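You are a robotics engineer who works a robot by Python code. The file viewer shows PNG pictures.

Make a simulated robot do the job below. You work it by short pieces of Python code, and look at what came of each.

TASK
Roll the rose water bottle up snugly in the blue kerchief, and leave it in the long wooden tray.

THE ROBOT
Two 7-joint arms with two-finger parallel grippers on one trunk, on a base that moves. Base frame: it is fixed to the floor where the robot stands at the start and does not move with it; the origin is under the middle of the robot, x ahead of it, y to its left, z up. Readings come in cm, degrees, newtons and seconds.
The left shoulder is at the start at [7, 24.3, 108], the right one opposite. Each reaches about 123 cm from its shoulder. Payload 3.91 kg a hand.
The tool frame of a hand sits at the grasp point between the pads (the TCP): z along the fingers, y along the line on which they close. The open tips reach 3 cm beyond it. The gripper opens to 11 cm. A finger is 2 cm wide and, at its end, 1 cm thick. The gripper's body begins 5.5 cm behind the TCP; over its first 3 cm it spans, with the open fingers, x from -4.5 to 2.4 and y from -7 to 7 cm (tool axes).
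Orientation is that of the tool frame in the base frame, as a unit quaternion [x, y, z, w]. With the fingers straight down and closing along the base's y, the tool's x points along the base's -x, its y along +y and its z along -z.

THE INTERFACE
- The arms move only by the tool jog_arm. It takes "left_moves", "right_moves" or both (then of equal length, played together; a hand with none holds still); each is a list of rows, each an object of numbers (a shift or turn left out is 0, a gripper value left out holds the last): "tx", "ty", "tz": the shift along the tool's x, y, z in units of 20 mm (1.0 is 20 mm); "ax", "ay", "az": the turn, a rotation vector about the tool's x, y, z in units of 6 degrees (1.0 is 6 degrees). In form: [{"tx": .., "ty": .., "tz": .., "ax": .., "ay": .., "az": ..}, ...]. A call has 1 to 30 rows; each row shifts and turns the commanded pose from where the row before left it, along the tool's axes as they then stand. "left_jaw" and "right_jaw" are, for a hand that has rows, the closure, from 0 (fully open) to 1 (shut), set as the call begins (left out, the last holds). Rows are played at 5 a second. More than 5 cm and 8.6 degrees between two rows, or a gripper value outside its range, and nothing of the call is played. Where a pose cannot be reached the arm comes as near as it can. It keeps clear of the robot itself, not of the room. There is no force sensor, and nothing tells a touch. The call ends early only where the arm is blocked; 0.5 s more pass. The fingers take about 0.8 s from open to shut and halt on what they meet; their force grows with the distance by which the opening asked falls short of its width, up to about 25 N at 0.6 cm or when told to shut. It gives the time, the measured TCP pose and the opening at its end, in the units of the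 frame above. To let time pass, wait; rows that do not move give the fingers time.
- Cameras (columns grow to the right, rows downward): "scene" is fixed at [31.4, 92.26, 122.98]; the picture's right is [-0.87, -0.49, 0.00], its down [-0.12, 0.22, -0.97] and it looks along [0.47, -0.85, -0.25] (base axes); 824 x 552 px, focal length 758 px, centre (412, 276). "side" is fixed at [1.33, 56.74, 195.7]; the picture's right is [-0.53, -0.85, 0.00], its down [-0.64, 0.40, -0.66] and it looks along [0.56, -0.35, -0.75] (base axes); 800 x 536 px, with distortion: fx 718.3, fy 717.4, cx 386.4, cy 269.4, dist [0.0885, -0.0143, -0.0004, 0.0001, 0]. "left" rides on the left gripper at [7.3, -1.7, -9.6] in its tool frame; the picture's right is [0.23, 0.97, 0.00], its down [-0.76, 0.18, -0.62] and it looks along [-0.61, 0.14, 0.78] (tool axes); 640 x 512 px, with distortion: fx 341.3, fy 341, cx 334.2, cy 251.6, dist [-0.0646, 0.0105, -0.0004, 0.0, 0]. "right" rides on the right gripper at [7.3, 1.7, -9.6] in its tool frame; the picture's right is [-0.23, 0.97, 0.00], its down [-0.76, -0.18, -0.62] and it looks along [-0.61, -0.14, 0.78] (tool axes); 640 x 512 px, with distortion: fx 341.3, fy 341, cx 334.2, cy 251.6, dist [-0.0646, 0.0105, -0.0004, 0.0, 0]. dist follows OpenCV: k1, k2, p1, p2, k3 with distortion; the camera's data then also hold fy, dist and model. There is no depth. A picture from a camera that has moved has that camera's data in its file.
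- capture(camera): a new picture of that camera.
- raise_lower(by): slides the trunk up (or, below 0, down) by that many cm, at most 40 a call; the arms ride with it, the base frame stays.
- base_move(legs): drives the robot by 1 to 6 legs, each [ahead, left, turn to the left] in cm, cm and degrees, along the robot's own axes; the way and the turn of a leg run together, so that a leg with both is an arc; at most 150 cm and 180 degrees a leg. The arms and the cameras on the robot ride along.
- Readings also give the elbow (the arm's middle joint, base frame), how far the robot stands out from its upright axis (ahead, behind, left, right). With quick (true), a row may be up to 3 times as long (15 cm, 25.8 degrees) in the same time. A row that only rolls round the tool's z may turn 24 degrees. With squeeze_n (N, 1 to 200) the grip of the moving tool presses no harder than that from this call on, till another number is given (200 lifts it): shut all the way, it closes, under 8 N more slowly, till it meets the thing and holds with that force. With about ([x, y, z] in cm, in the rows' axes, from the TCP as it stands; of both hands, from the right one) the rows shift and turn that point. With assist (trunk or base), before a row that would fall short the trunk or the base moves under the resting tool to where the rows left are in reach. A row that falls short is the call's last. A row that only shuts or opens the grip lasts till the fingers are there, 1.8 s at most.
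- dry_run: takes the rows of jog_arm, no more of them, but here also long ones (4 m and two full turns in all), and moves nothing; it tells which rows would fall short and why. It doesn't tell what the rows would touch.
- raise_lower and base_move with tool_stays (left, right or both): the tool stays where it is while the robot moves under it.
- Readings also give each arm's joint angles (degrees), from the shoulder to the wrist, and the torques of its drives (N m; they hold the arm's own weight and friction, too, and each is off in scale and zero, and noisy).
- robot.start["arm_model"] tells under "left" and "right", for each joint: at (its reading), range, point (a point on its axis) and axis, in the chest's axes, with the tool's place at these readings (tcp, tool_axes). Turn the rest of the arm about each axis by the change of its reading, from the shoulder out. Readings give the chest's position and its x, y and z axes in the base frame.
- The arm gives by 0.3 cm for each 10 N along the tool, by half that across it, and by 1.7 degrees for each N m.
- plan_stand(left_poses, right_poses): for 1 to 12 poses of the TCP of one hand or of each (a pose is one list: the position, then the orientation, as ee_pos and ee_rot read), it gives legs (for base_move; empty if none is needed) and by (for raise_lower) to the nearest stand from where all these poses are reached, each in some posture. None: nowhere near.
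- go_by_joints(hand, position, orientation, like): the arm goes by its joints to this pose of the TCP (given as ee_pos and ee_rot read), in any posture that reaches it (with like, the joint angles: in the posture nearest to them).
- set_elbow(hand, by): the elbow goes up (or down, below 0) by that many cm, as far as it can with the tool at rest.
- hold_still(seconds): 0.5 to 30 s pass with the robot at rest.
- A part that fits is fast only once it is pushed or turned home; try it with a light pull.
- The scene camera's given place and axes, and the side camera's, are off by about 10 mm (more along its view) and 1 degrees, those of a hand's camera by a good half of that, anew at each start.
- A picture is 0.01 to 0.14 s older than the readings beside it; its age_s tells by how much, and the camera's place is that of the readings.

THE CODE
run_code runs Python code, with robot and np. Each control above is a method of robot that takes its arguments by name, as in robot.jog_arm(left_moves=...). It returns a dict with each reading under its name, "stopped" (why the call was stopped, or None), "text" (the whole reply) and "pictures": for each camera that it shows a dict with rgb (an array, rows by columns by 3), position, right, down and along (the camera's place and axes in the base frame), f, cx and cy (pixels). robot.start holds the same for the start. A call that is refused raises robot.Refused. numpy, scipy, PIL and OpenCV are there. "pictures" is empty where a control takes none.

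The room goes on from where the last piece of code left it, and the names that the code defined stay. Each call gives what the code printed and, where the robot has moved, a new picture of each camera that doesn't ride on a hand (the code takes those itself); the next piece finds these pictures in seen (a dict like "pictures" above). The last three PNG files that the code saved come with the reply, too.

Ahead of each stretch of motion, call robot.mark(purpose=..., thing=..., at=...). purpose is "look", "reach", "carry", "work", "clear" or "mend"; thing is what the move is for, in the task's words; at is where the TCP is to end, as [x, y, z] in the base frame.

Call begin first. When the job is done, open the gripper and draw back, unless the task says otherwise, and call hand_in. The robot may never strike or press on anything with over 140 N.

Request:
begin()

```text
The code runs in /workdir/runs/start0.
time_s: 0.0
left_ee_pos: [53.51, 47.19, 119.5]
left_ee_rot: [0.0, 1.0, 0.0, 0.0]
left_width: 10.99
left_joint angles: [1.8, 116.5, 19.5, 118.4, 123.1, -94.1, 33.9]
left_joint torques: [21.93, 27.79, 15.86, -13.52, -0.44, -0.27, -0.52]
left_elbow: [9.89, 72.21, 133.38]
right_ee_pos: [62.84, -12.99, 113.94]
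right_ee_rot: [-0.001, 1.0, -0.001, 0.0]
right_width: 11.03
right_joint angles: [95.3, 41.3, -66.2, 116.0, -73.9, 112.2, -101.2]
right_joint torques: [42.57, -2.42, 13.36, 0.8, 0.24, 0.48, 0.11]
right_elbow: [49.5, -57.48, 113.65]
trunk travel left (down, up): [-52.5, 41.5]
robot x, y, heading: [-0.07, -0.12, -0.2]
stands out: [68.2, 27.0, 82.2, 66.3]
chest position: [0.82, 0.2, 107.98]
chest axes: [[1.0, 0.0, -0.0072], [0.0, 1.0, -0.0019], [0.0072, 0.0019, 1.0]]
at 0 s; pictures: scene, side
```

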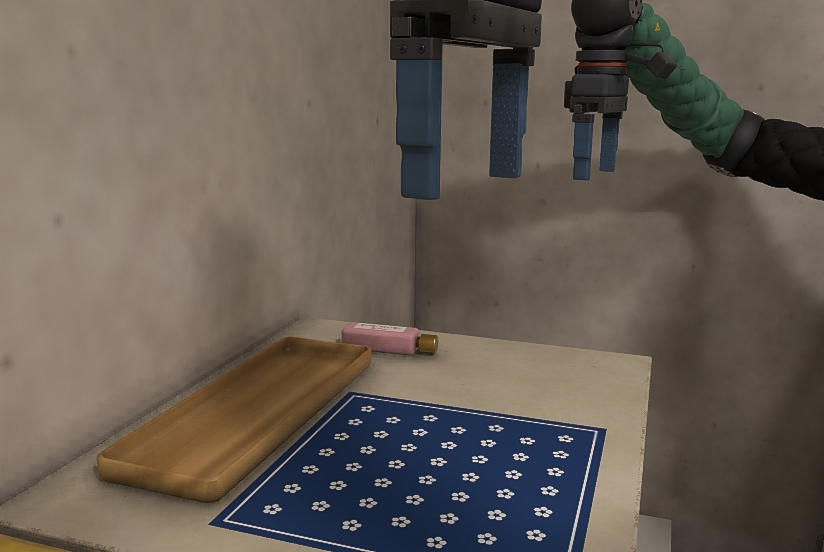

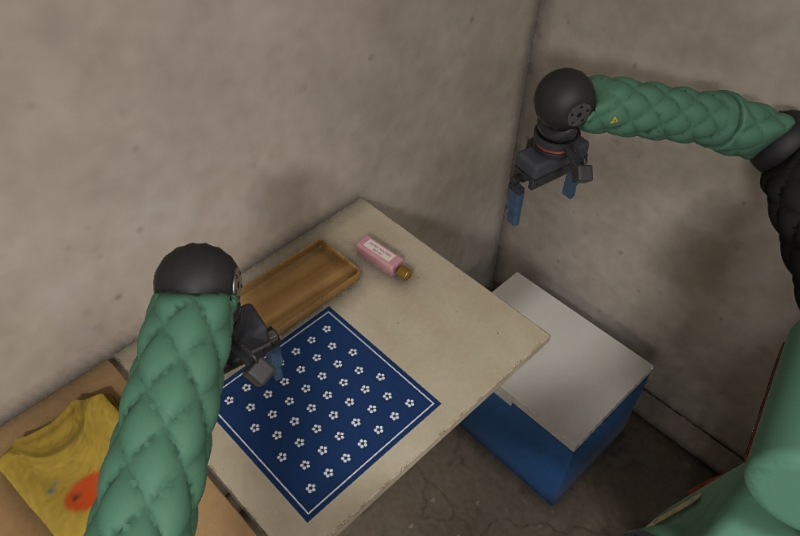

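```python
import numpy as np, cv2
from PIL import Image
print(robot.start.keys())
print(robot.start['arm_model'])
P={}
for c in ['scene','side','left','right']:
    r=robot.capture(camera=c)
    p=r['pictures'][c]; P[c]=p
    print(c,{k:v for k,v in p.items() if k!='rgb'})
    Image.fromarray(p['rgb']).save(f'{c}0.png')
print(r['text'])
```

```text
dict_keys(['stopped', 'text', 'time_s', 'left_ee_pos', 'left_ee_rot', 'left_width', 'left_joint angles', 'left_joint torques', 'left_elbow', 'right_ee_pos', 'right_ee_rot', 'right_width', 'right_joint angles', 'right_joint torques', 'right_elbow', 'trunk travel left (down, up)', 'robot x, y, heading', 'stands out', 'chest position', 'chest axes', 'pictures', 'arm_model'])
{'left': {'at': [1.81, 116.52, 19.46, 118.41, 123.1, -94.08, 33.94], 'range': [[-66.0, 170.0], [-23.0, 147.0], [-147.0, 147.0], [2.0, 144.0], [-164.0, 164.0], [-115.0, 115.0], [-172.0, 172.0]], 'point': [[6.22, 15.38, 0.15], [6.22, 24.05, 0.16], [5.94, 38.55, 7.43], [8.74, 71.84, 25.62], [23.53, 65.6, 28.96], [51.6, 46.71, 31.71], [51.68, 46.72, 26.21]], 'axis': [[0.0, -1.0, -0.0019], [0.9992, -0.0001, 0.0387], [0.0173, -0.894, -0.4478], [0.3655, 0.4225, -0.8294], [-0.8268, 0.5566, -0.0808], [-0.5577, -0.8299, -0.0102], [-0.0138, -0.003, 0.9999]], 'slides': [False, False, False, False, False, False, False], 'tcp': [51.86, 46.76, 12.71], 'tool_axes': [[-0.9999, -0.0007, -0.0138], [-0.0007, 1.0, 0.003], [0.0138, 0.003, -0.9999]]}, 'right': {'at': [95.3, 41.27, -66.24, 116.03, -73.85, 112.23, -101.2], 'range': [[-66.0, 170.0], [-23.0, 147.0], [-147.0, 147.0], [2.0, 144.0], [-164.0, 164.0], [-115.0, 115.0], [-172.0, 172.0]], 'point': [[6.22, -15.79, 0.09], [6.22, -24.45, 0.07], [18.36, -35.16, 1.27], [48.75, -57.58, 5.77], [54.96, -44.17, 12.89], [60.91, -13.39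, 25.89], [60.99, -13.37, 20.39]], 'axis': [[0.0, -1.0, -0.0019], [0.0996, 0.0019, -0.995], [0.7479, -0.6597, 0.0736], [-0.3556, -0.3045, 0.8836], [0.1754, 0.9069, 0.3831], [-0.9807, 0.195, -0.0127], [0.0135, 0.0026, -0.9999]], 'slides': [False, False, False, False, False, False, False], 'tcp': [61.17, -13.34, 6.9], 'tool_axes': [[-0.9999, 0.0008, -0.0135], [0.0007, 1.0, 0.0026], [0.0135, 0.0026, -0.9999]]}}
scene {'position': array([ 31.4 ,  92.26, 122.98]), 'right': array([-0.8735, -0.4867,  0.    ]), 'down': array([-0.1199,  0.2151, -0.9692]), 'along': array([ 0.4717, -0.8466, -0.2462]), 'f': 758.3, 'cx': 412.0, 'cy': 276.0, 'age_s': 0.057}
side {'position': array([  1.33,  56.74, 195.7 ]), 'right': array([-0.5318, -0.8469,  0.    ]), 'down': array([-0.6387,  0.4011, -0.6566]), 'along': array([ 0.5561, -0.3492, -0.7542]), 'f': 718.3, 'cx': 386.4, 'cy': 269.4, 'fy': 717.4, 'dist': array([ 0.0885, -0.0143, -0.0004,  0.0001,  0.    ]), 'model': 'radial', 'age_s': 0.112}
left {'position': array([ 46.39,  45.56, 129.26]), 'right': array([-0.2279,  0.9737, -0.0014]), 'down': array([0.7625, 0.1793, 0.6217]), 'along': array([ 0.6056,  0.1405, -0.7833]), 'f': 341.3, 'cx': 334.2, 'cy': 251.6, 'fy': 341.0, 'dist': array([-0.0646,  0.0105, -0.0004,  0.    ,  0.    ]), 'model': 'radial', 'age_s': 0.037}
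right {'position': array([ 55.5 , -11.36, 123.66]), 'right': array([ 2.284e-01,  9.736e-01, -5.000e-04]), 'down': array([ 0.7617, -0.1783,  0.623 ]), 'along': array([ 0.6065, -0.1427, -0.7823]), 'f': 341.3, 'cx': 334.2, 'cy': 251.6, 'fy': 341.0, 'dist': array([-0.0646,  0.0105, -0.0004,  0.    ,  0.    ]), 'model': 'radial', 'age_s': 0.047}
taken
at 0 s; pictures: side0.png, left0.png, right0.png
```

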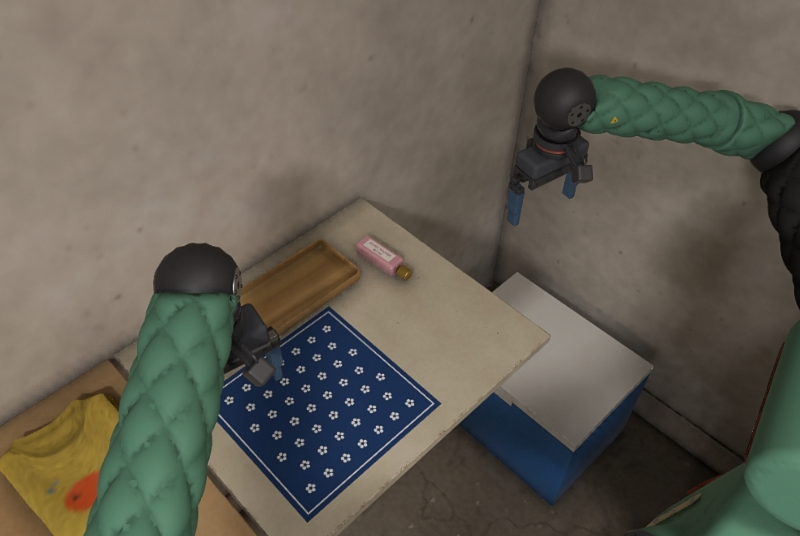

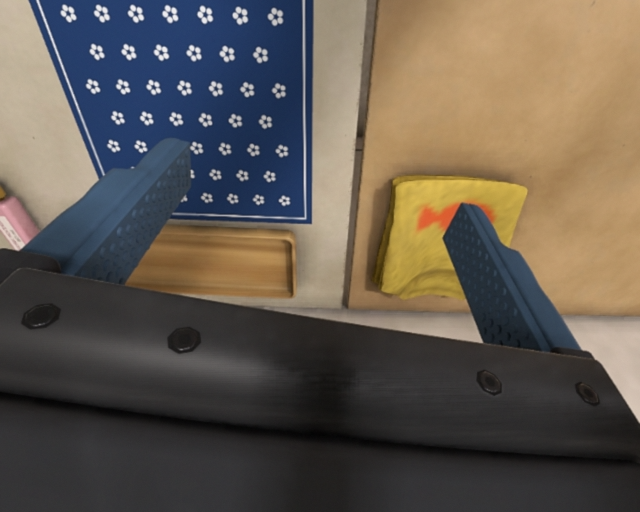

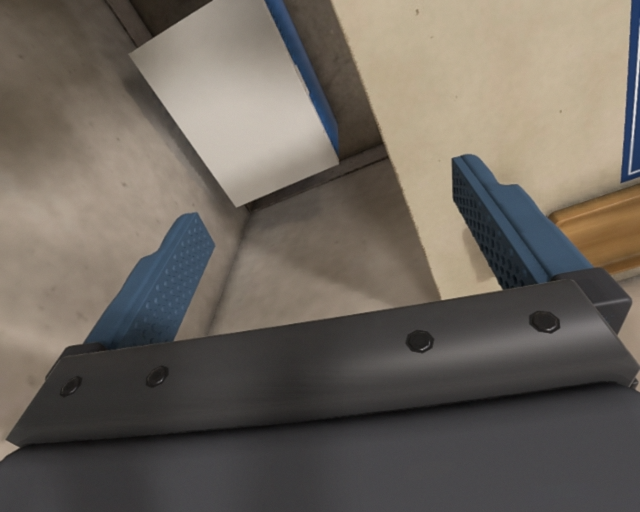

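```python
def K(p):
    return np.array([[p['f'],0,p['cx']],[0,p.get('fy',p['f']),p['cy']],[0,0,1.]])
def D(p): return np.array(p.get('dist',np.zeros(5)),float)
def ray(p,uv):
    xy=cv2.undistortPoints(np.array([[uv]],float),K(p),D(p))[0,0]
    d=xy[0]*np.array(p['right'])+xy[1]*np.array(p['down'])+np.array(p['along'])
    return np.array(p['position'],float),d/np.linalg.norm(d)
def onz(p,uv,z):
    o,d=ray(p,uv); return o+d*(z-o[2])/d[2]
def proj(p,X):
    X=np.atleast_2d(np.array(X,float))-p['position']
    Y=np.stack([X@p['right'],X@p['down'],X@p['along']],1)
    return cv2.projectPoints(Y,np.zeros(3),np.zeros(3),K(p),D(p))[0][:,0]
def tri(*obs):
    A=np.zeros((3,3));b=np.zeros(3);R=[]
    for p,uv in obs:
        o,d=ray(p,uv);M=np.eye(3)-np.outer(d,d);A+=M;b+=M@o;R.append((o,M))
    X=np.linalg.solve(A,b)
    return X,[round(float(np.linalg.norm(M@(X-o))),2) for o,M in R]
def crop(p,box,s,name,grid=True):
    rgb=p['rgb'] if isinstance(p,dict) else p
    x0,y0,x1,y1=box
    im=cv2.resize(rgb[y0:y1,x0:x1],None,fx=s,fy=s,interpolation=cv2.INTER_CUBIC).copy()
    if grid:
        st=20 if s>=3 else 50
        for x in range((x0//st+1)*st,x1,st):
            X=int((x-x0+.5)*s);cv2.line(im,(X,0),(X,8),(255,255,0),1);cv2.putText(im,str(x),(X-12,20),0,0.4,(255,255,0),1)
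        for y in range((y0//st+1)*st,y1,st):
            Y=int((y-y0+.5)*s);cv2.line(im,(0,Y),(8,Y),(255,255,0),1);cv2.putText(im,str(y),(10,Y+4),0,0.4,(255,255,0),1)
    Image.fromarray(im).save(name)
crop(P['scene'],(80,290,680,552),2,'a.png')
crop(P['side'],(200,180,570,536),3,'b.png')
crop(P['scene'],(320,300,460,380),8,'c.png')
```

```text
at 0 s; pictures: a.png, b.png, c.png
```

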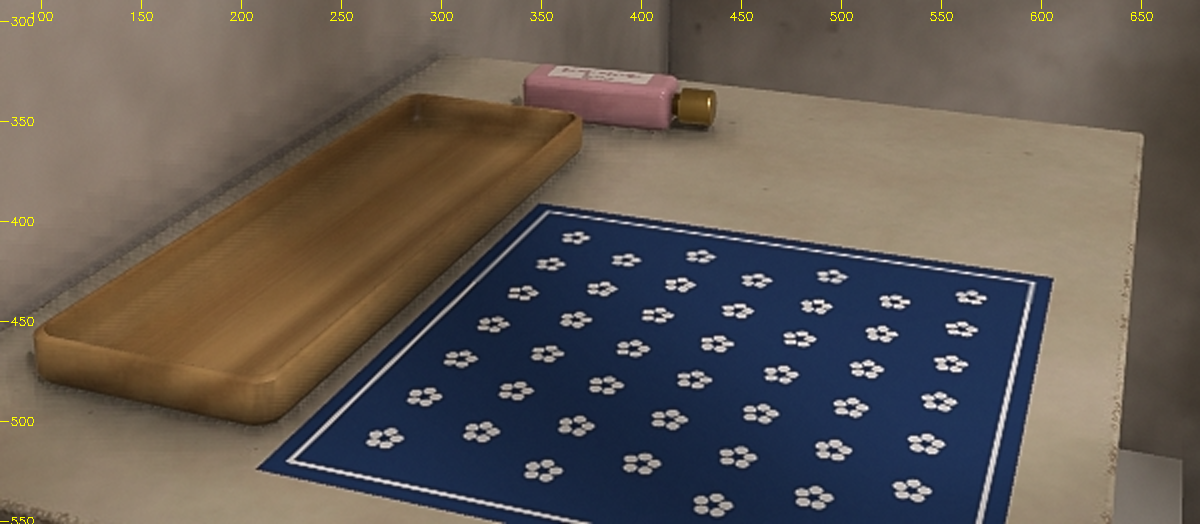

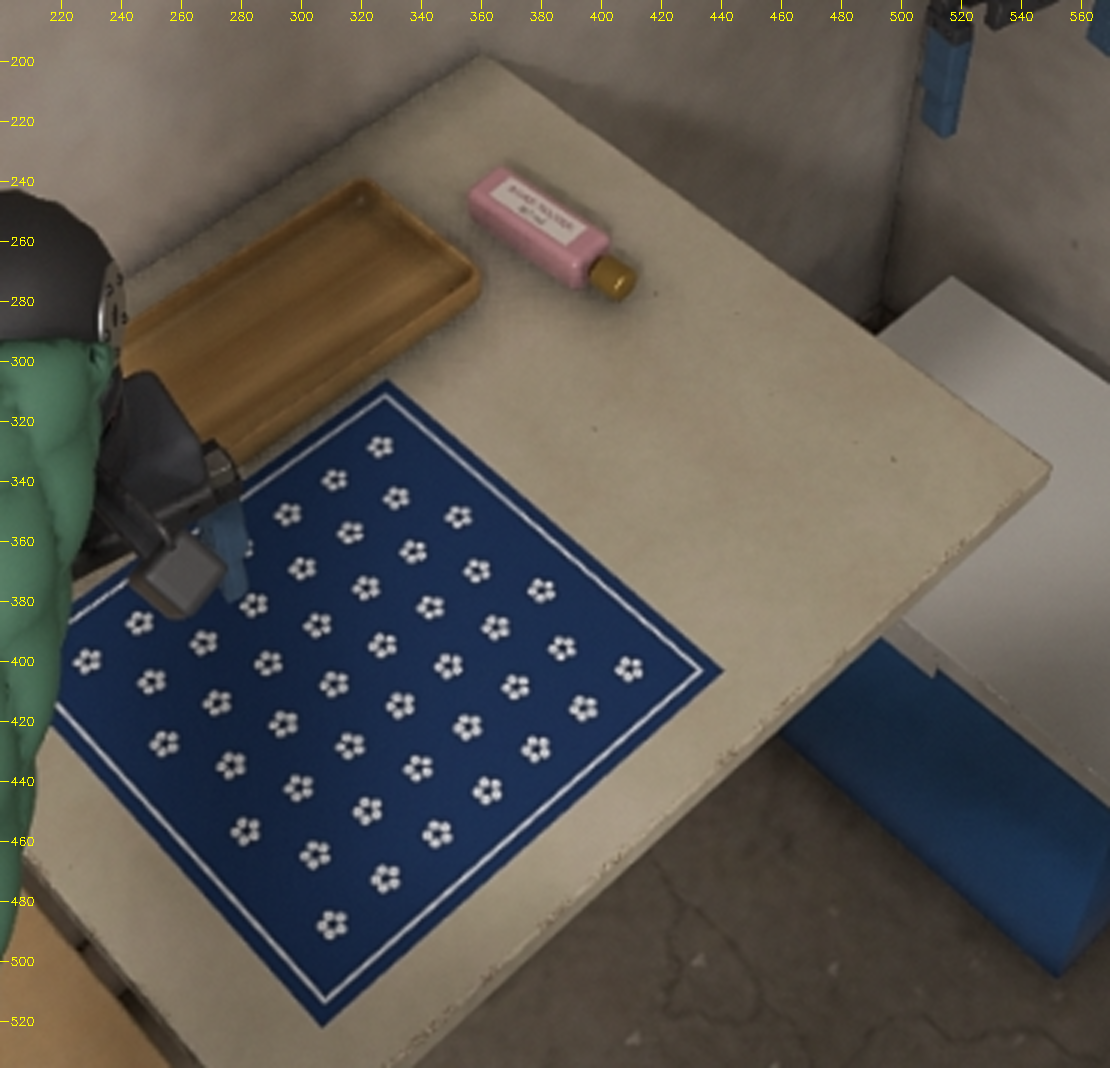

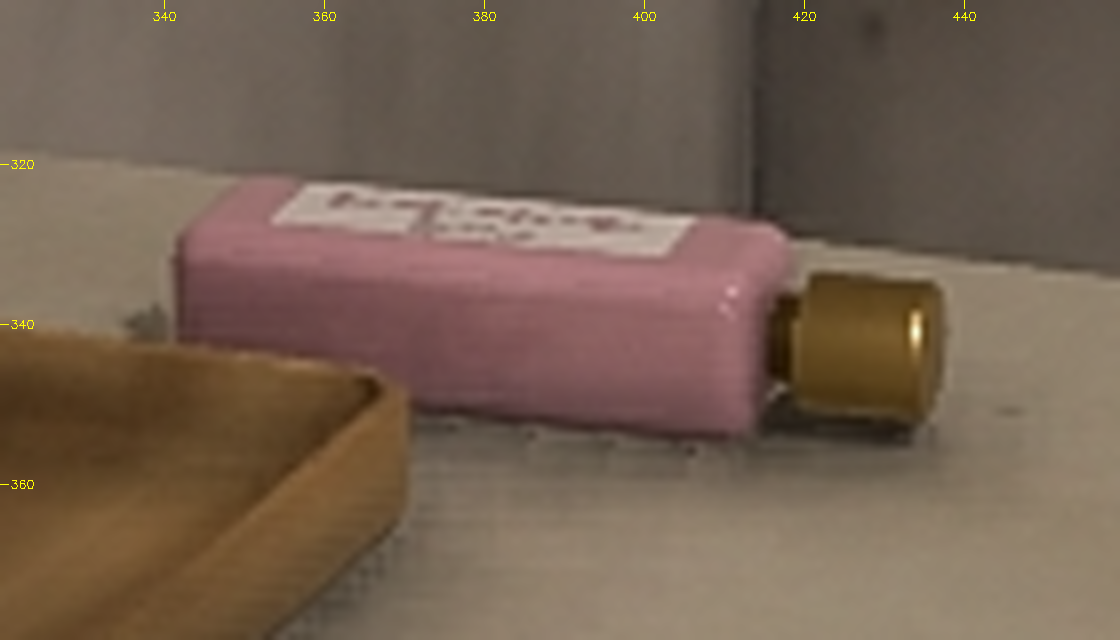

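```python
sc,sd,L,Rr=P['scene'],P['side'],P['left'],P['right']
print('kerch far right',tri((sc,(350,391.5)),(sd,(328.5,305.7))))
print('kerch near right',tri((sc,(605.7,429)),(sd,(440.6,403))))
print('kerch far left',tri((sc,(208,524)),(L,(311,223))))
print('kerch far right, R',tri((sc,(350,391.5)),(sd,(328.5,305.7)),(Rr,(621,183))))
print('table near right',tri((sc,(651,356)),(sd,(550,335))))
print('table far right',tri((sc,(300,317)),(sd,(360,197))))
print('cap',tri((sc,(428,343)),(sd,(404,272))))
print('label',tri((sc,(380,327)),(sd,(379,249.5))))
from scipy import ndimage as ni
def flowers(p,thr=130,minA=20):
    rgb=p['rgb'].astype(float)
    blue=(rgb[...,2]>rgb[...,0]*1.5)&(rgb[...,2]>40)
    reg=ni.binary_fill_holes(ni.binary_closing(blue,iterations=1))
    w=(rgb[...,0]>thr*0.7)&reg
    w2=ni.binary_closing(w,iterations=1)
    w2=ni.binary_dilation(w2,iterations=1)
    lab,n=ni.label(w2);out=[]
    for i in range(1,n+1):
        m=lab==i
        if minA<m.sum()<500:
            yy,xx=np.nonzero(m&w)
            if len(xx) and np.ptp(xx)<28 and np.ptp(yy)<28: out.append((xx.mean(),yy.mean()))
    return np.array(out)
F={c:flowers(P[c]) for c in ['scene','side','left']}
for c in F:
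    print(c,len(F[c]))
    im=cv2.resize(P[c]['rgb'],None,fx=2,fy=2)
    for i,(u,v) in enumerate(F[c]):
        cv2.circle(im,(int(2*u+1),int(2*v+1)),2,(255,0,0),-1);cv2.putText(im,str(i),(int(2*u+8),int(2*v-8)),0,0.45,(255,255,0),1)
    Image.fromarray(im).save(c+'_f.png')
```

```text
kerch far right (array([79.95667987, 20.59147766, 86.50322123]), [0.04, 0.04])
kerch near right (array([50.61137703, 14.4481224 , 86.08444723]), [0.42, 0.42])
kerch far left (array([76.15217235, 48.77403314, 84.97820472]), [0.2, 0.2])
kerch far right, R (array([81.20187837, 19.67651331, 85.81151285]), [0.49, 0.84, 0.94])
table near right (array([ 51.33527005, -10.84891286,  86.45548046]), [0.6, 0.6])
table far right (array([1.02951130e+02, 2.30700279e-02, 8.67974400e+01]), [0.26, 0.26])
cap (array([77.96491496,  4.39598184, 88.23665432]), [0.15, 0.15])
label (array([84.4880966 ,  6.23634033, 89.98956462]), [0.04, 0.04])
scene 45
side 44
left 39
at 0 s; pictures: scene_f.png, side_f.png, left_f.png
```

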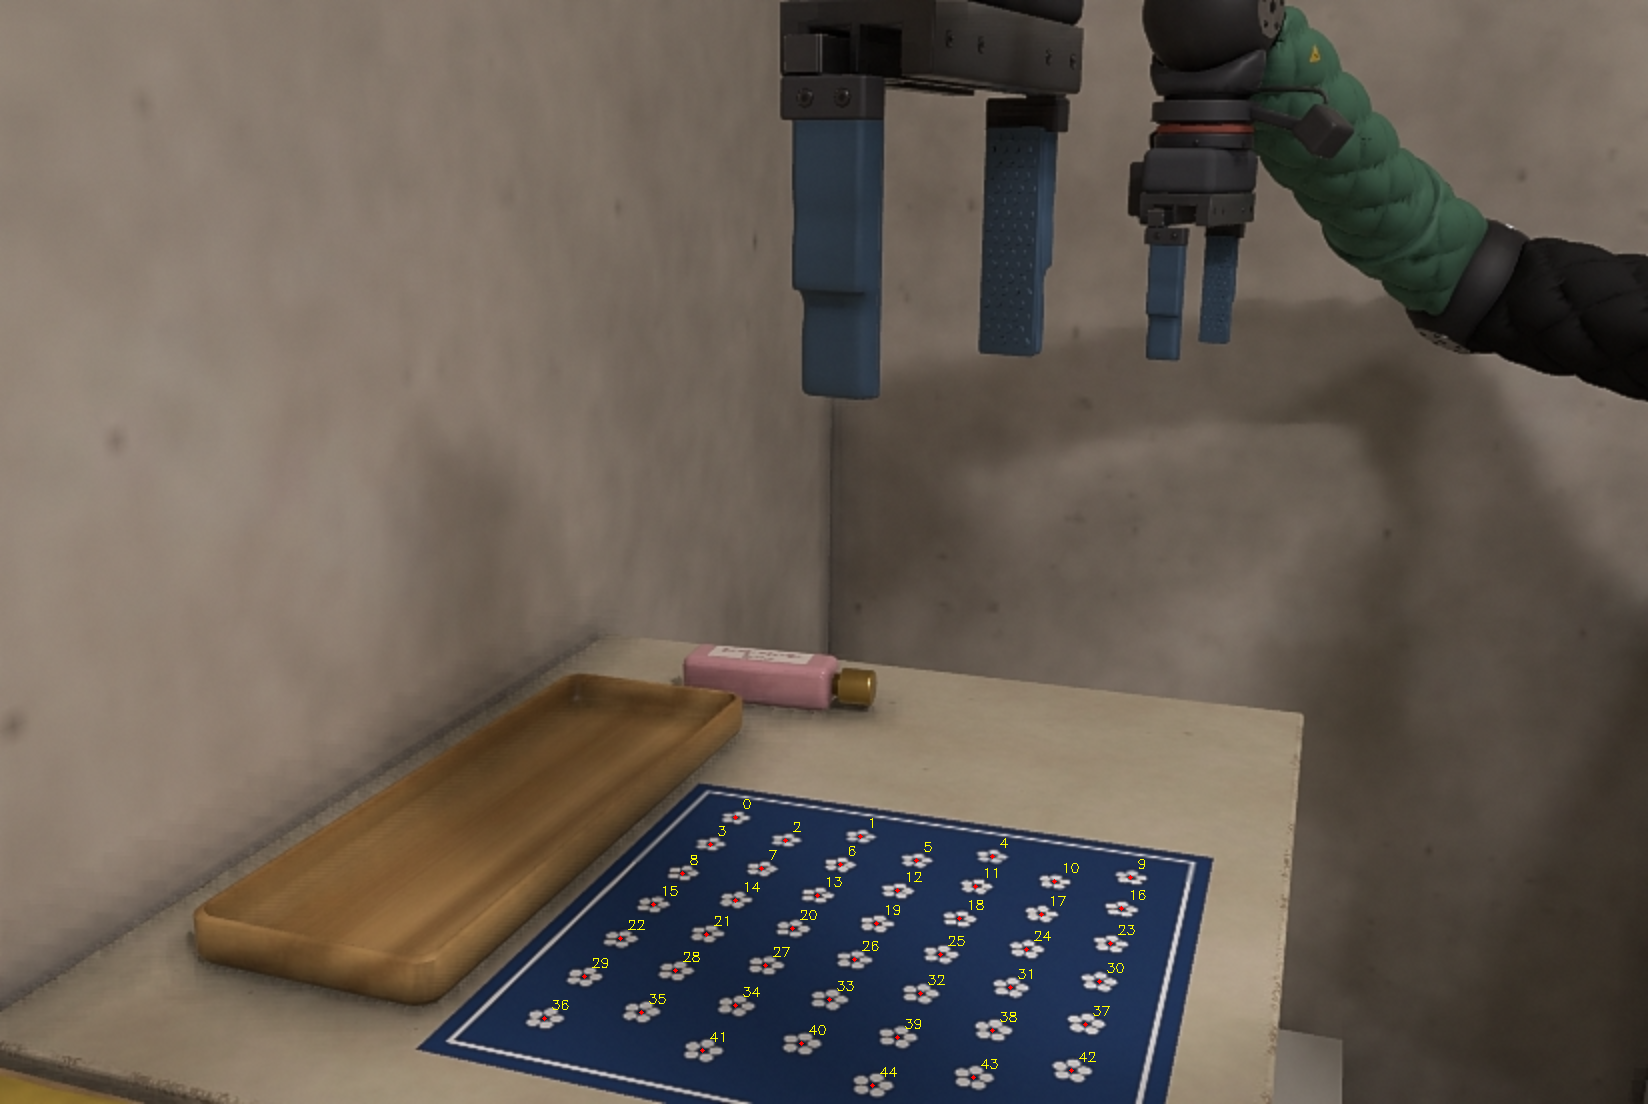

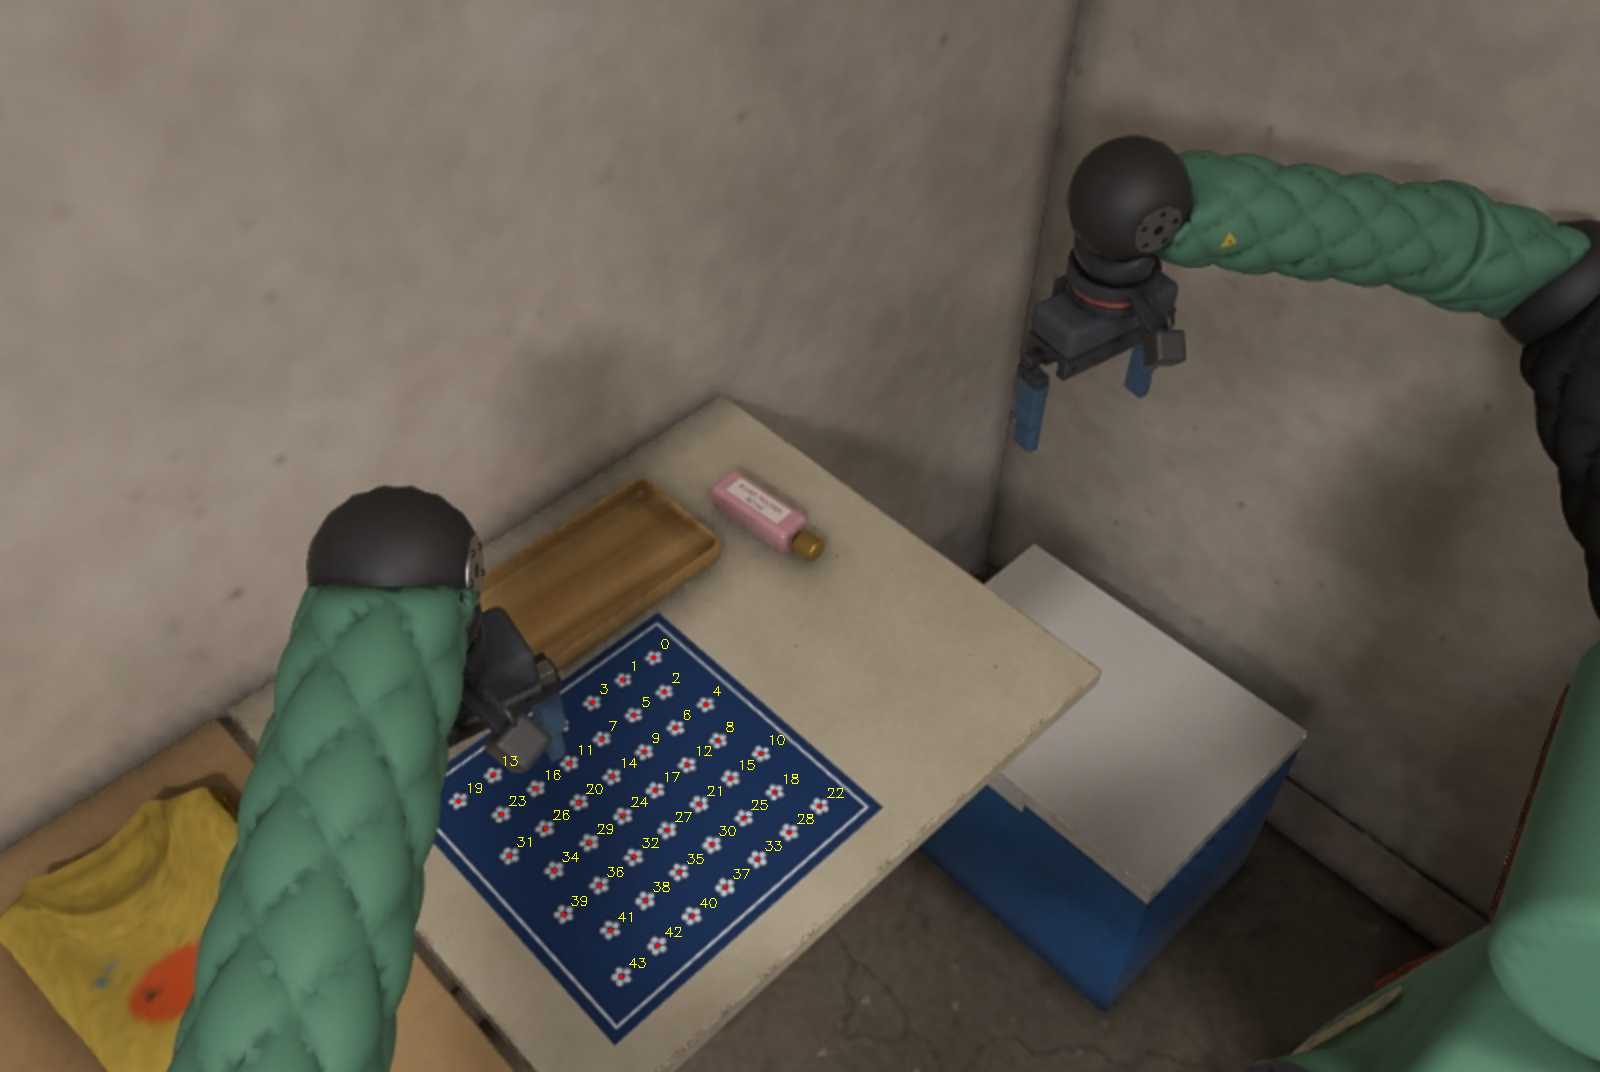

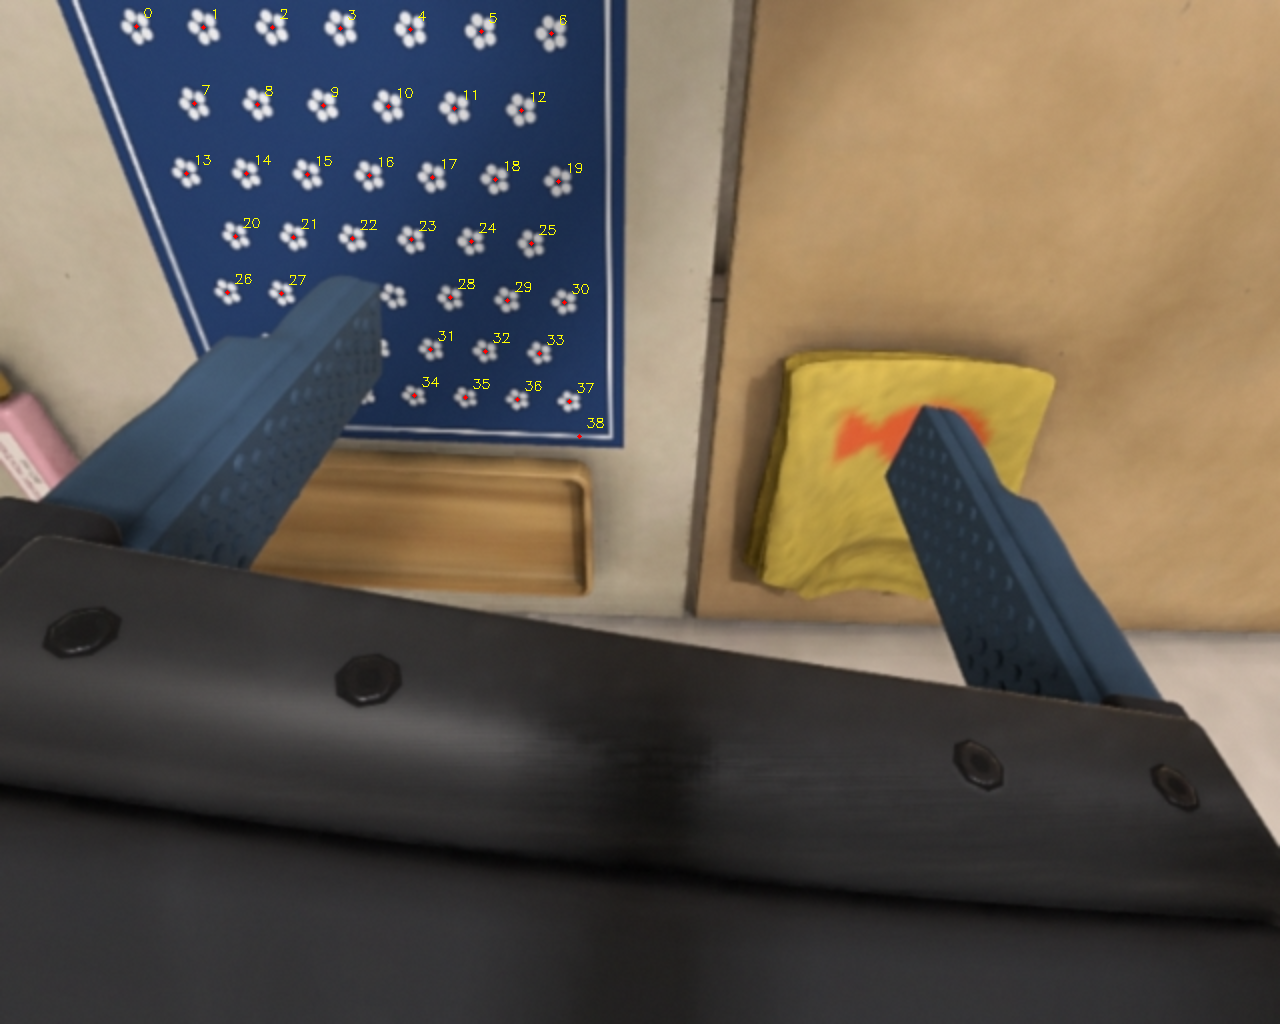

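```python
from scipy.spatial.transform import Rotation as Rot
S0=robot.start
def pose(r,h): return np.array(r[h+'_ee_pos'],float),Rot.from_quat(r[h+'_ee_rot']).as_matrix()
def tipcorners(pos,R,w):
    out=[]
    for s in (1,-1):
        for x,y in ((1,0),(-1,0),(-1,1),(1,1)):
            out.append(pos+R@np.array([x,s*(w/2+y),3]))
    return np.array(out)
def crop2(p,box,s,pts=None):
    x0,y0,x1,y1=box
    im=cv2.resize(p['rgb'][y0:y1,x0:x1],None,fx=s,fy=s,interpolation=cv2.INTER_CUBIC).copy()
    im=np.clip((im/255.)**0.7*255,0,255).astype(np.uint8)
    st=10 if s>=6 else 20
    for x in range((x0//st+1)*st,x1,st):
        X=int((x-x0+.5)*s);cv2.line(im,(X,0),(X,8),(255,255,0),1);cv2.putText(im,str(x),(X-12,20),0,0.4,(255,255,0),1)
    for y in range((y0//st+1)*st,y1,st):
        Y=int((y-y0+.5)*s);cv2.line(im,(0,Y),(8,Y),(255,255,0),1);cv2.putText(im,str(y),(10,Y+4),0,0.4,(255,255,0),1)
    if pts is not None:
        for i,(u,v) in enumerate(proj(p,pts)):
            c=(int((u-x0+.5)*s),int((v-y0+.5)*s))
            if abs(c[0])<5000 and abs(c[1])<5000:
                cv2.circle(im,c,2,(255,0,0),-1);cv2.putText(im,str(i),(c[0]+3,c[1]-3),0,0.4,(255,80,80),1)
    return im
def save(im,n): Image.fromarray(im).save(n)
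TL=tipcorners(*pose(S0,'left'),11);TR=tipcorners(*pose(S0,'right'),11)
save(crop2(sc,(385,135,635,215),6,np.vstack([TL,TR])),'a.png')
save(np.hstack([crop2(sd,(495,170,595,240),8,TR),crop2(sd,(250,330,310,400),8,TL)]),'b.png')
save(np.vstack([np.hstack([crop2(L,(120,120,220,210),6,TL),crop2(L,(425,185,525,275),6,TL)]),np.hstack([crop2(Rr,(140,195,240,285),6,TR),crop2(Rr,(430,135,530,225),6,TR)])]),'c.png')
```

```text
at 0 s; pictures: a.png, b.png, c.png
```

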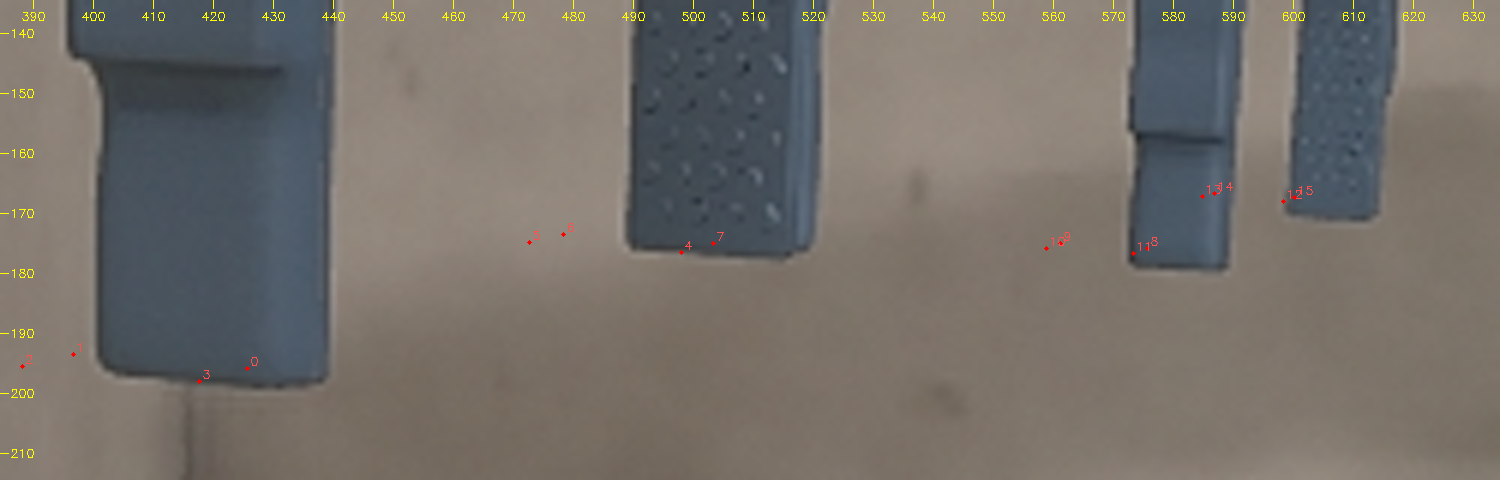

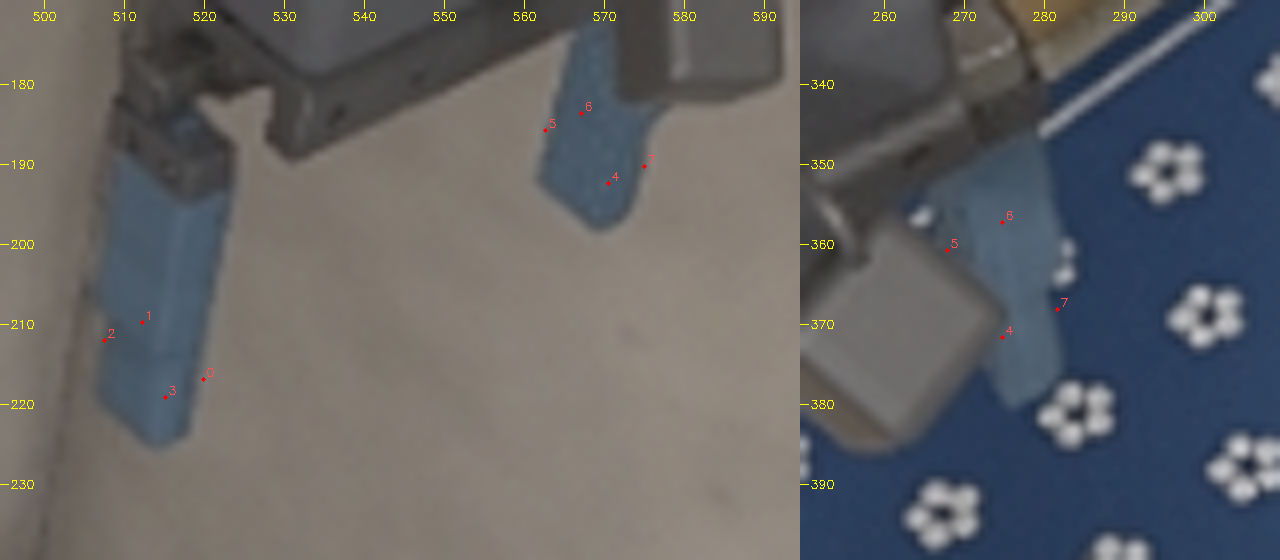

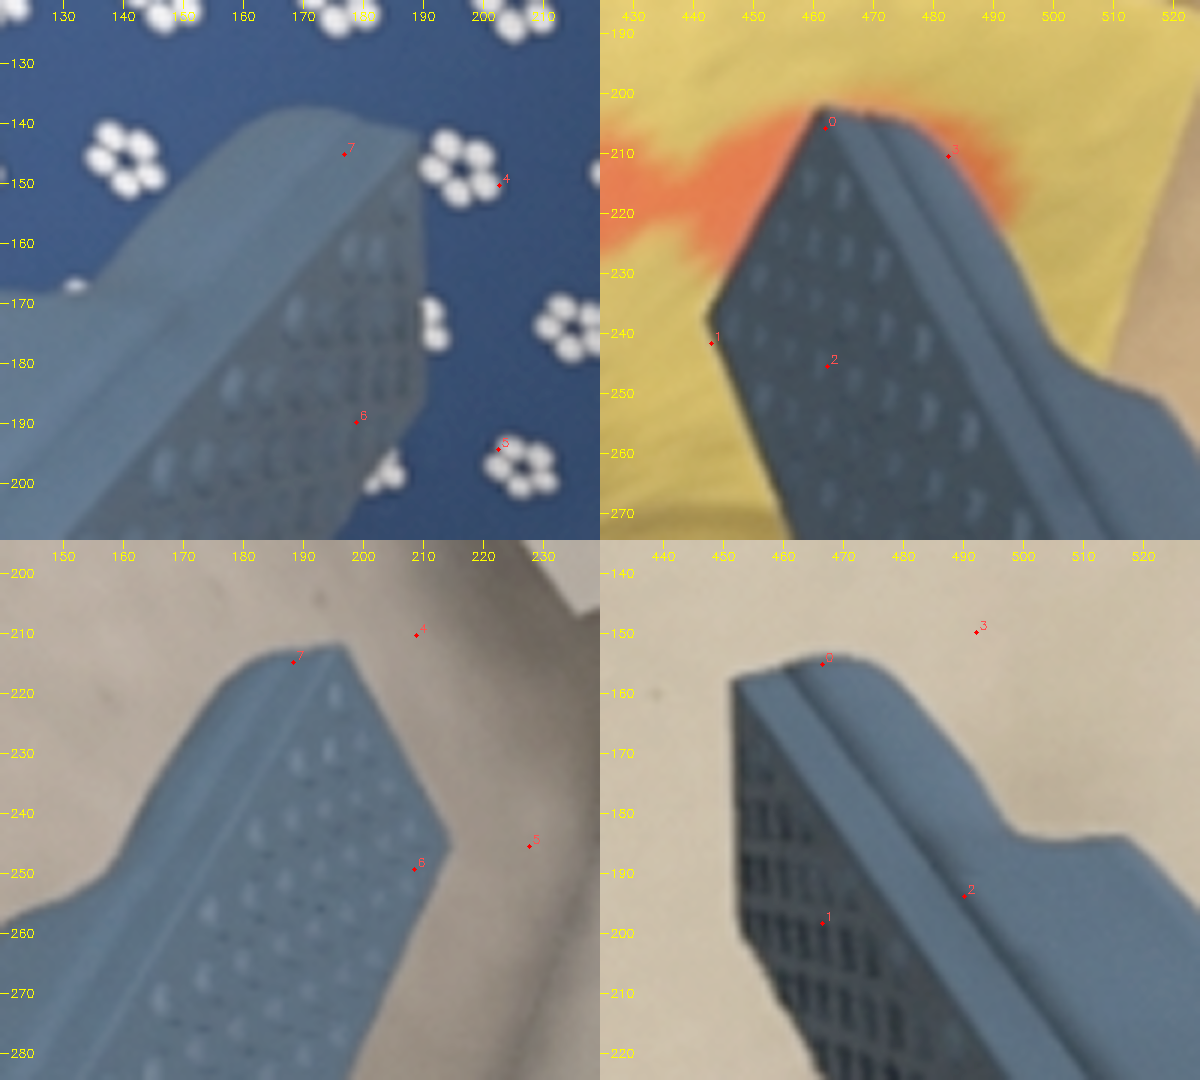

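```python
from scipy.optimize import least_squares
rows={'scene':[[0,3,8,15,22,29,36],[2,7,14,21,28,35],[1,6,13,20,27,34,41],[5,12,19,26,33,40],[4,11,18,25,32,39,44],[10,17,24,31,38,43],[9,16,23,30,37,42]],
'side':[[0,1,3,-1,-1,13,19],[2,5,7,11,16,23],[4,6,9,14,20,26,31],[8,12,17,24,29,34],[10,15,21,27,32,36,39],[18,25,30,35,38,41],[22,28,33,37,40,42,43]],
'left':[[-1,-1,-1,34,35,36,37],[-1,-1,-1,31,32,33],[26,27,-1,-1,28,29,30],list(range(20,26)),list(range(13,20)),list(range(7,13)),list(range(0,7))]}
gridobs=[] # (cam name, picture, (a,b) grid, uv)
for c in rows:
    for r,l in enumerate(rows[c]):
        for j,i in enumerate(l):
            if i>=0: gridobs.append((c,P[c],(3-r,j+0.5*(r%2)-3),F[c][i]))
fixobs=[('scene',sc,TL[0],(439,198)),('scene',sc,TL[2],(401,196.5)),('scene',sc,TL[4],(515.5,178)),('scene',sc,TL[5],(488.7,176)),('scene',sc,TL[7],(520.3,176.5)),
('scene',sc,TR[2],(572.5,179)),('scene',sc,TR[0],(589.3,179.3)),('scene',sc,TR[5],(598.5,170)),('scene',sc,TR[7],(614.3,171)),
('side',sd,TR[3],(514,226)),('side',sd,TR[0],(518.3,223.5)),('side',sd,TR[2],(506.6,219)),('side',sd,TR[4],(569,199)),('side',sd,TR[5],(561.5,192.5)),('side',sd,TR[7],(573.5,196.5)),('side',sd,TL[4],(275.5,380.7)),('side',sd,TL[7],(282.5,377)),
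('left',L,TL[4],(189.3,141.7)),('left',L,TL[5],(190.3,186.7)),('left',L,TL[0],(460.7,201.7)),('left',L,TL[1],(442,237.5)),
('right',Rr,TR[4],(196.7,211.7)),('right',Rr,TR[5],(215,245.7)),('right',Rr,TR[0],(451.3,157.7)),('right',Rr,TR[1],(452.7,200))]
planeobs=[[('scene',sc,(350,391.5)),('side',sd,(328.5,305.7)),('right',Rr,(621,183))],
[('scene',sc,(605.7,429)),('side',sd,(440.6,403))],[('scene',sc,(208,524)),('left',L,(311,223))],
[('scene',sc,(651,356)),('side',sd,(550,335))]]
CN=['scene','side','left','right']
def corr(p,d):
    B=np.stack([p['right'],p['down'],p['along']],1)
    B2=B@Rot.from_rotvec(np.radians(d[3:6])).as_matrix()
    q=dict(p);q['position']=np.array(p['position'])+B@d[:3];q['right'],q['down'],q['along']=B2.T
    return q
def gridpt(g,ab):
    x0,y0,z,th,sa,sb=g
    return np.array([x0+ab[0]*sa*np.cos(th)-ab[1]*sb*np.sin(th),y0+ab[0]*sa*np.sin(th)+ab[1]*sb*np.cos(th),z])
def res(x):
    d={c:x[6*i:6*i+6] for i,c in enumerate(CN)};g=x[24:30];out=[]
    cache={}
    def Q(c,p):
        if id(p) not in cache: cache[id(p)]=corr(p,d[c])
        return cache[id(p)]
    for c in CN:
        s=1 if c in('scene','side') else .6
        out+=list(d[c][:3]/(s*np.array([.7,.7,1.2])))+list(d[c][3:]/(s*.8))
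    for c,p,ab,uv in gridobs: out+=list((proj(Q(c,p),gridpt(g,ab))[0]-uv)/.6)
    for c,p,X,uv in fixobs: out+=list((proj(Q(c,p),X)[0]-uv)/1.0)
    for k,o in enumerate(planeobs):
        X=np.r_[x[30+2*k:32+2*k],g[2]]
        for c,p,uv in o: out+=list((proj(Q(c,p),X)[0]-uv)/1.0)
    return np.array(out)
x0=np.r_[np.zeros(24),63,32,86,.2,4,4,80,20,50,14,76,49,51,-11]
sol=least_squares(res,x0);xs=sol.x
np.set_printoptions(precision=2,suppress=True,linewidth=150)
print(xs[:24].reshape(4,6));print(xs[24:30],np.degrees(xs[27]));print(xs[30:].reshape(-1,2))
print('rms',np.sqrt(np.mean(sol.fun**2)),'sd',np.sqrt(np.diag(np.linalg.inv(sol.jac.T@sol.jac)))[24:30])
print(sol.fun[24+2*len(gridobs):].reshape(-1,2).T)
CORR={c:xs[6*i:6*i+6] for i,c in enumerate(CN)}
```

```text
[[-0.5  -0.36  3.27  0.09 -0.24 -0.72]
 [-0.44 -0.15  0.11  0.55  0.25  0.49]
 [ 0.37  0.03  0.53 -0.58 -0.23 -0.62]
 [ 0.55  0.   -0.07  0.22  0.18 -0.27]]
[63.73 31.44 86.87  0.19  3.69  3.7 ] 11.050968068980184
[[ 81.26  19.57]
 [ 51.95  13.95]
 [ 75.49  48.97]
 [ 52.88 -11.74]]
rms 0.363925796909177 sd [0.06 0.06 0.1  0.   0.01 0.01]
[[ 1.12 -1.37 -0.   -0.45  0.71 -0.29  0.28 -0.11 -0.14  0.16  0.56 -0.1  -0.   -0.44 -0.08 -0.03 -0.07  0.85  0.68 -0.26 -1.54 -0.41  0.67  0.13
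  -0.2  -0.42  0.33 -0.06 -0.1   0.07  0.48  0.52 -0.1   0.15]
 [-0.48  0.27 -0.11 -0.11 -0.05 -0.62 -0.64 -0.08 -0.84 -0.08  0.1  -0.15 -0.21 -0.3   0.1   0.37  0.48 -1.06  0.01 -0.35  0.97 -0.56  0.54 -0.29
   0.47 -0.29  0.16 -0.31 -0.18  0.26 -0.08  0.88  0.26 -0.05]]
at 0 s; pictures: none, as the robot has not moved
```

```python
def cap(c):
    r=robot.capture(camera=c);return corr(r['pictures'][c],CORR[c])
scC,sdC,LC,RC=[corr(P[c],CORR[c]) for c in CN]
ZT=86.87
def ortho(p,z,box,s=12):
    xa,xb,ya,yb=box
    xs_=np.arange(xb,xa,-1/s);ys_=np.arange(yb,ya,-1/s)
    X,Y=np.meshgrid(xs_,ys_,indexing='ij')
    uv=proj(p,np.stack([X.ravel(),Y.ravel(),np.full(X.size,z)],1)).reshape(*X.shape,2).astype(np.float32)
    im=cv2.remap(p['rgb'],uv[...,0],uv[...,1],cv2.INTER_CUBIC)
    im=np.clip((im/255.)**0.75*255,0,255).astype(np.uint8)
    for x in range(int(np.ceil(xa/5))*5,int(xb),5):
        r=int((xb-x)*s);cv2.putText(im,str(x),(2,r+4),0,.4,(255,255,0),1)
        for y in range(int(np.ceil(ya/5))*5,int(yb),5):
            c=int((yb-y)*s);cv2.drawMarker(im,(c,r),(0,255,0),cv2.MARKER_CROSS,5,1)
    for y in range(int(np.ceil(ya/5))*5,int(yb),5):
        cv2.putText(im,str(y),(int((yb-y)*s)-8,12),0,.4,(255,255,0),1)
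    return im
save(ortho(sdC,ZT,(35,110,-20,65)),'a.png')
save(crop2(sdC,(345,225,425,290),12),'b.png')
save(crop2(LC,(0,170,330,320),4),'c.png')
```

```text
at 0 s; pictures: a.png, b.png, c.png
```

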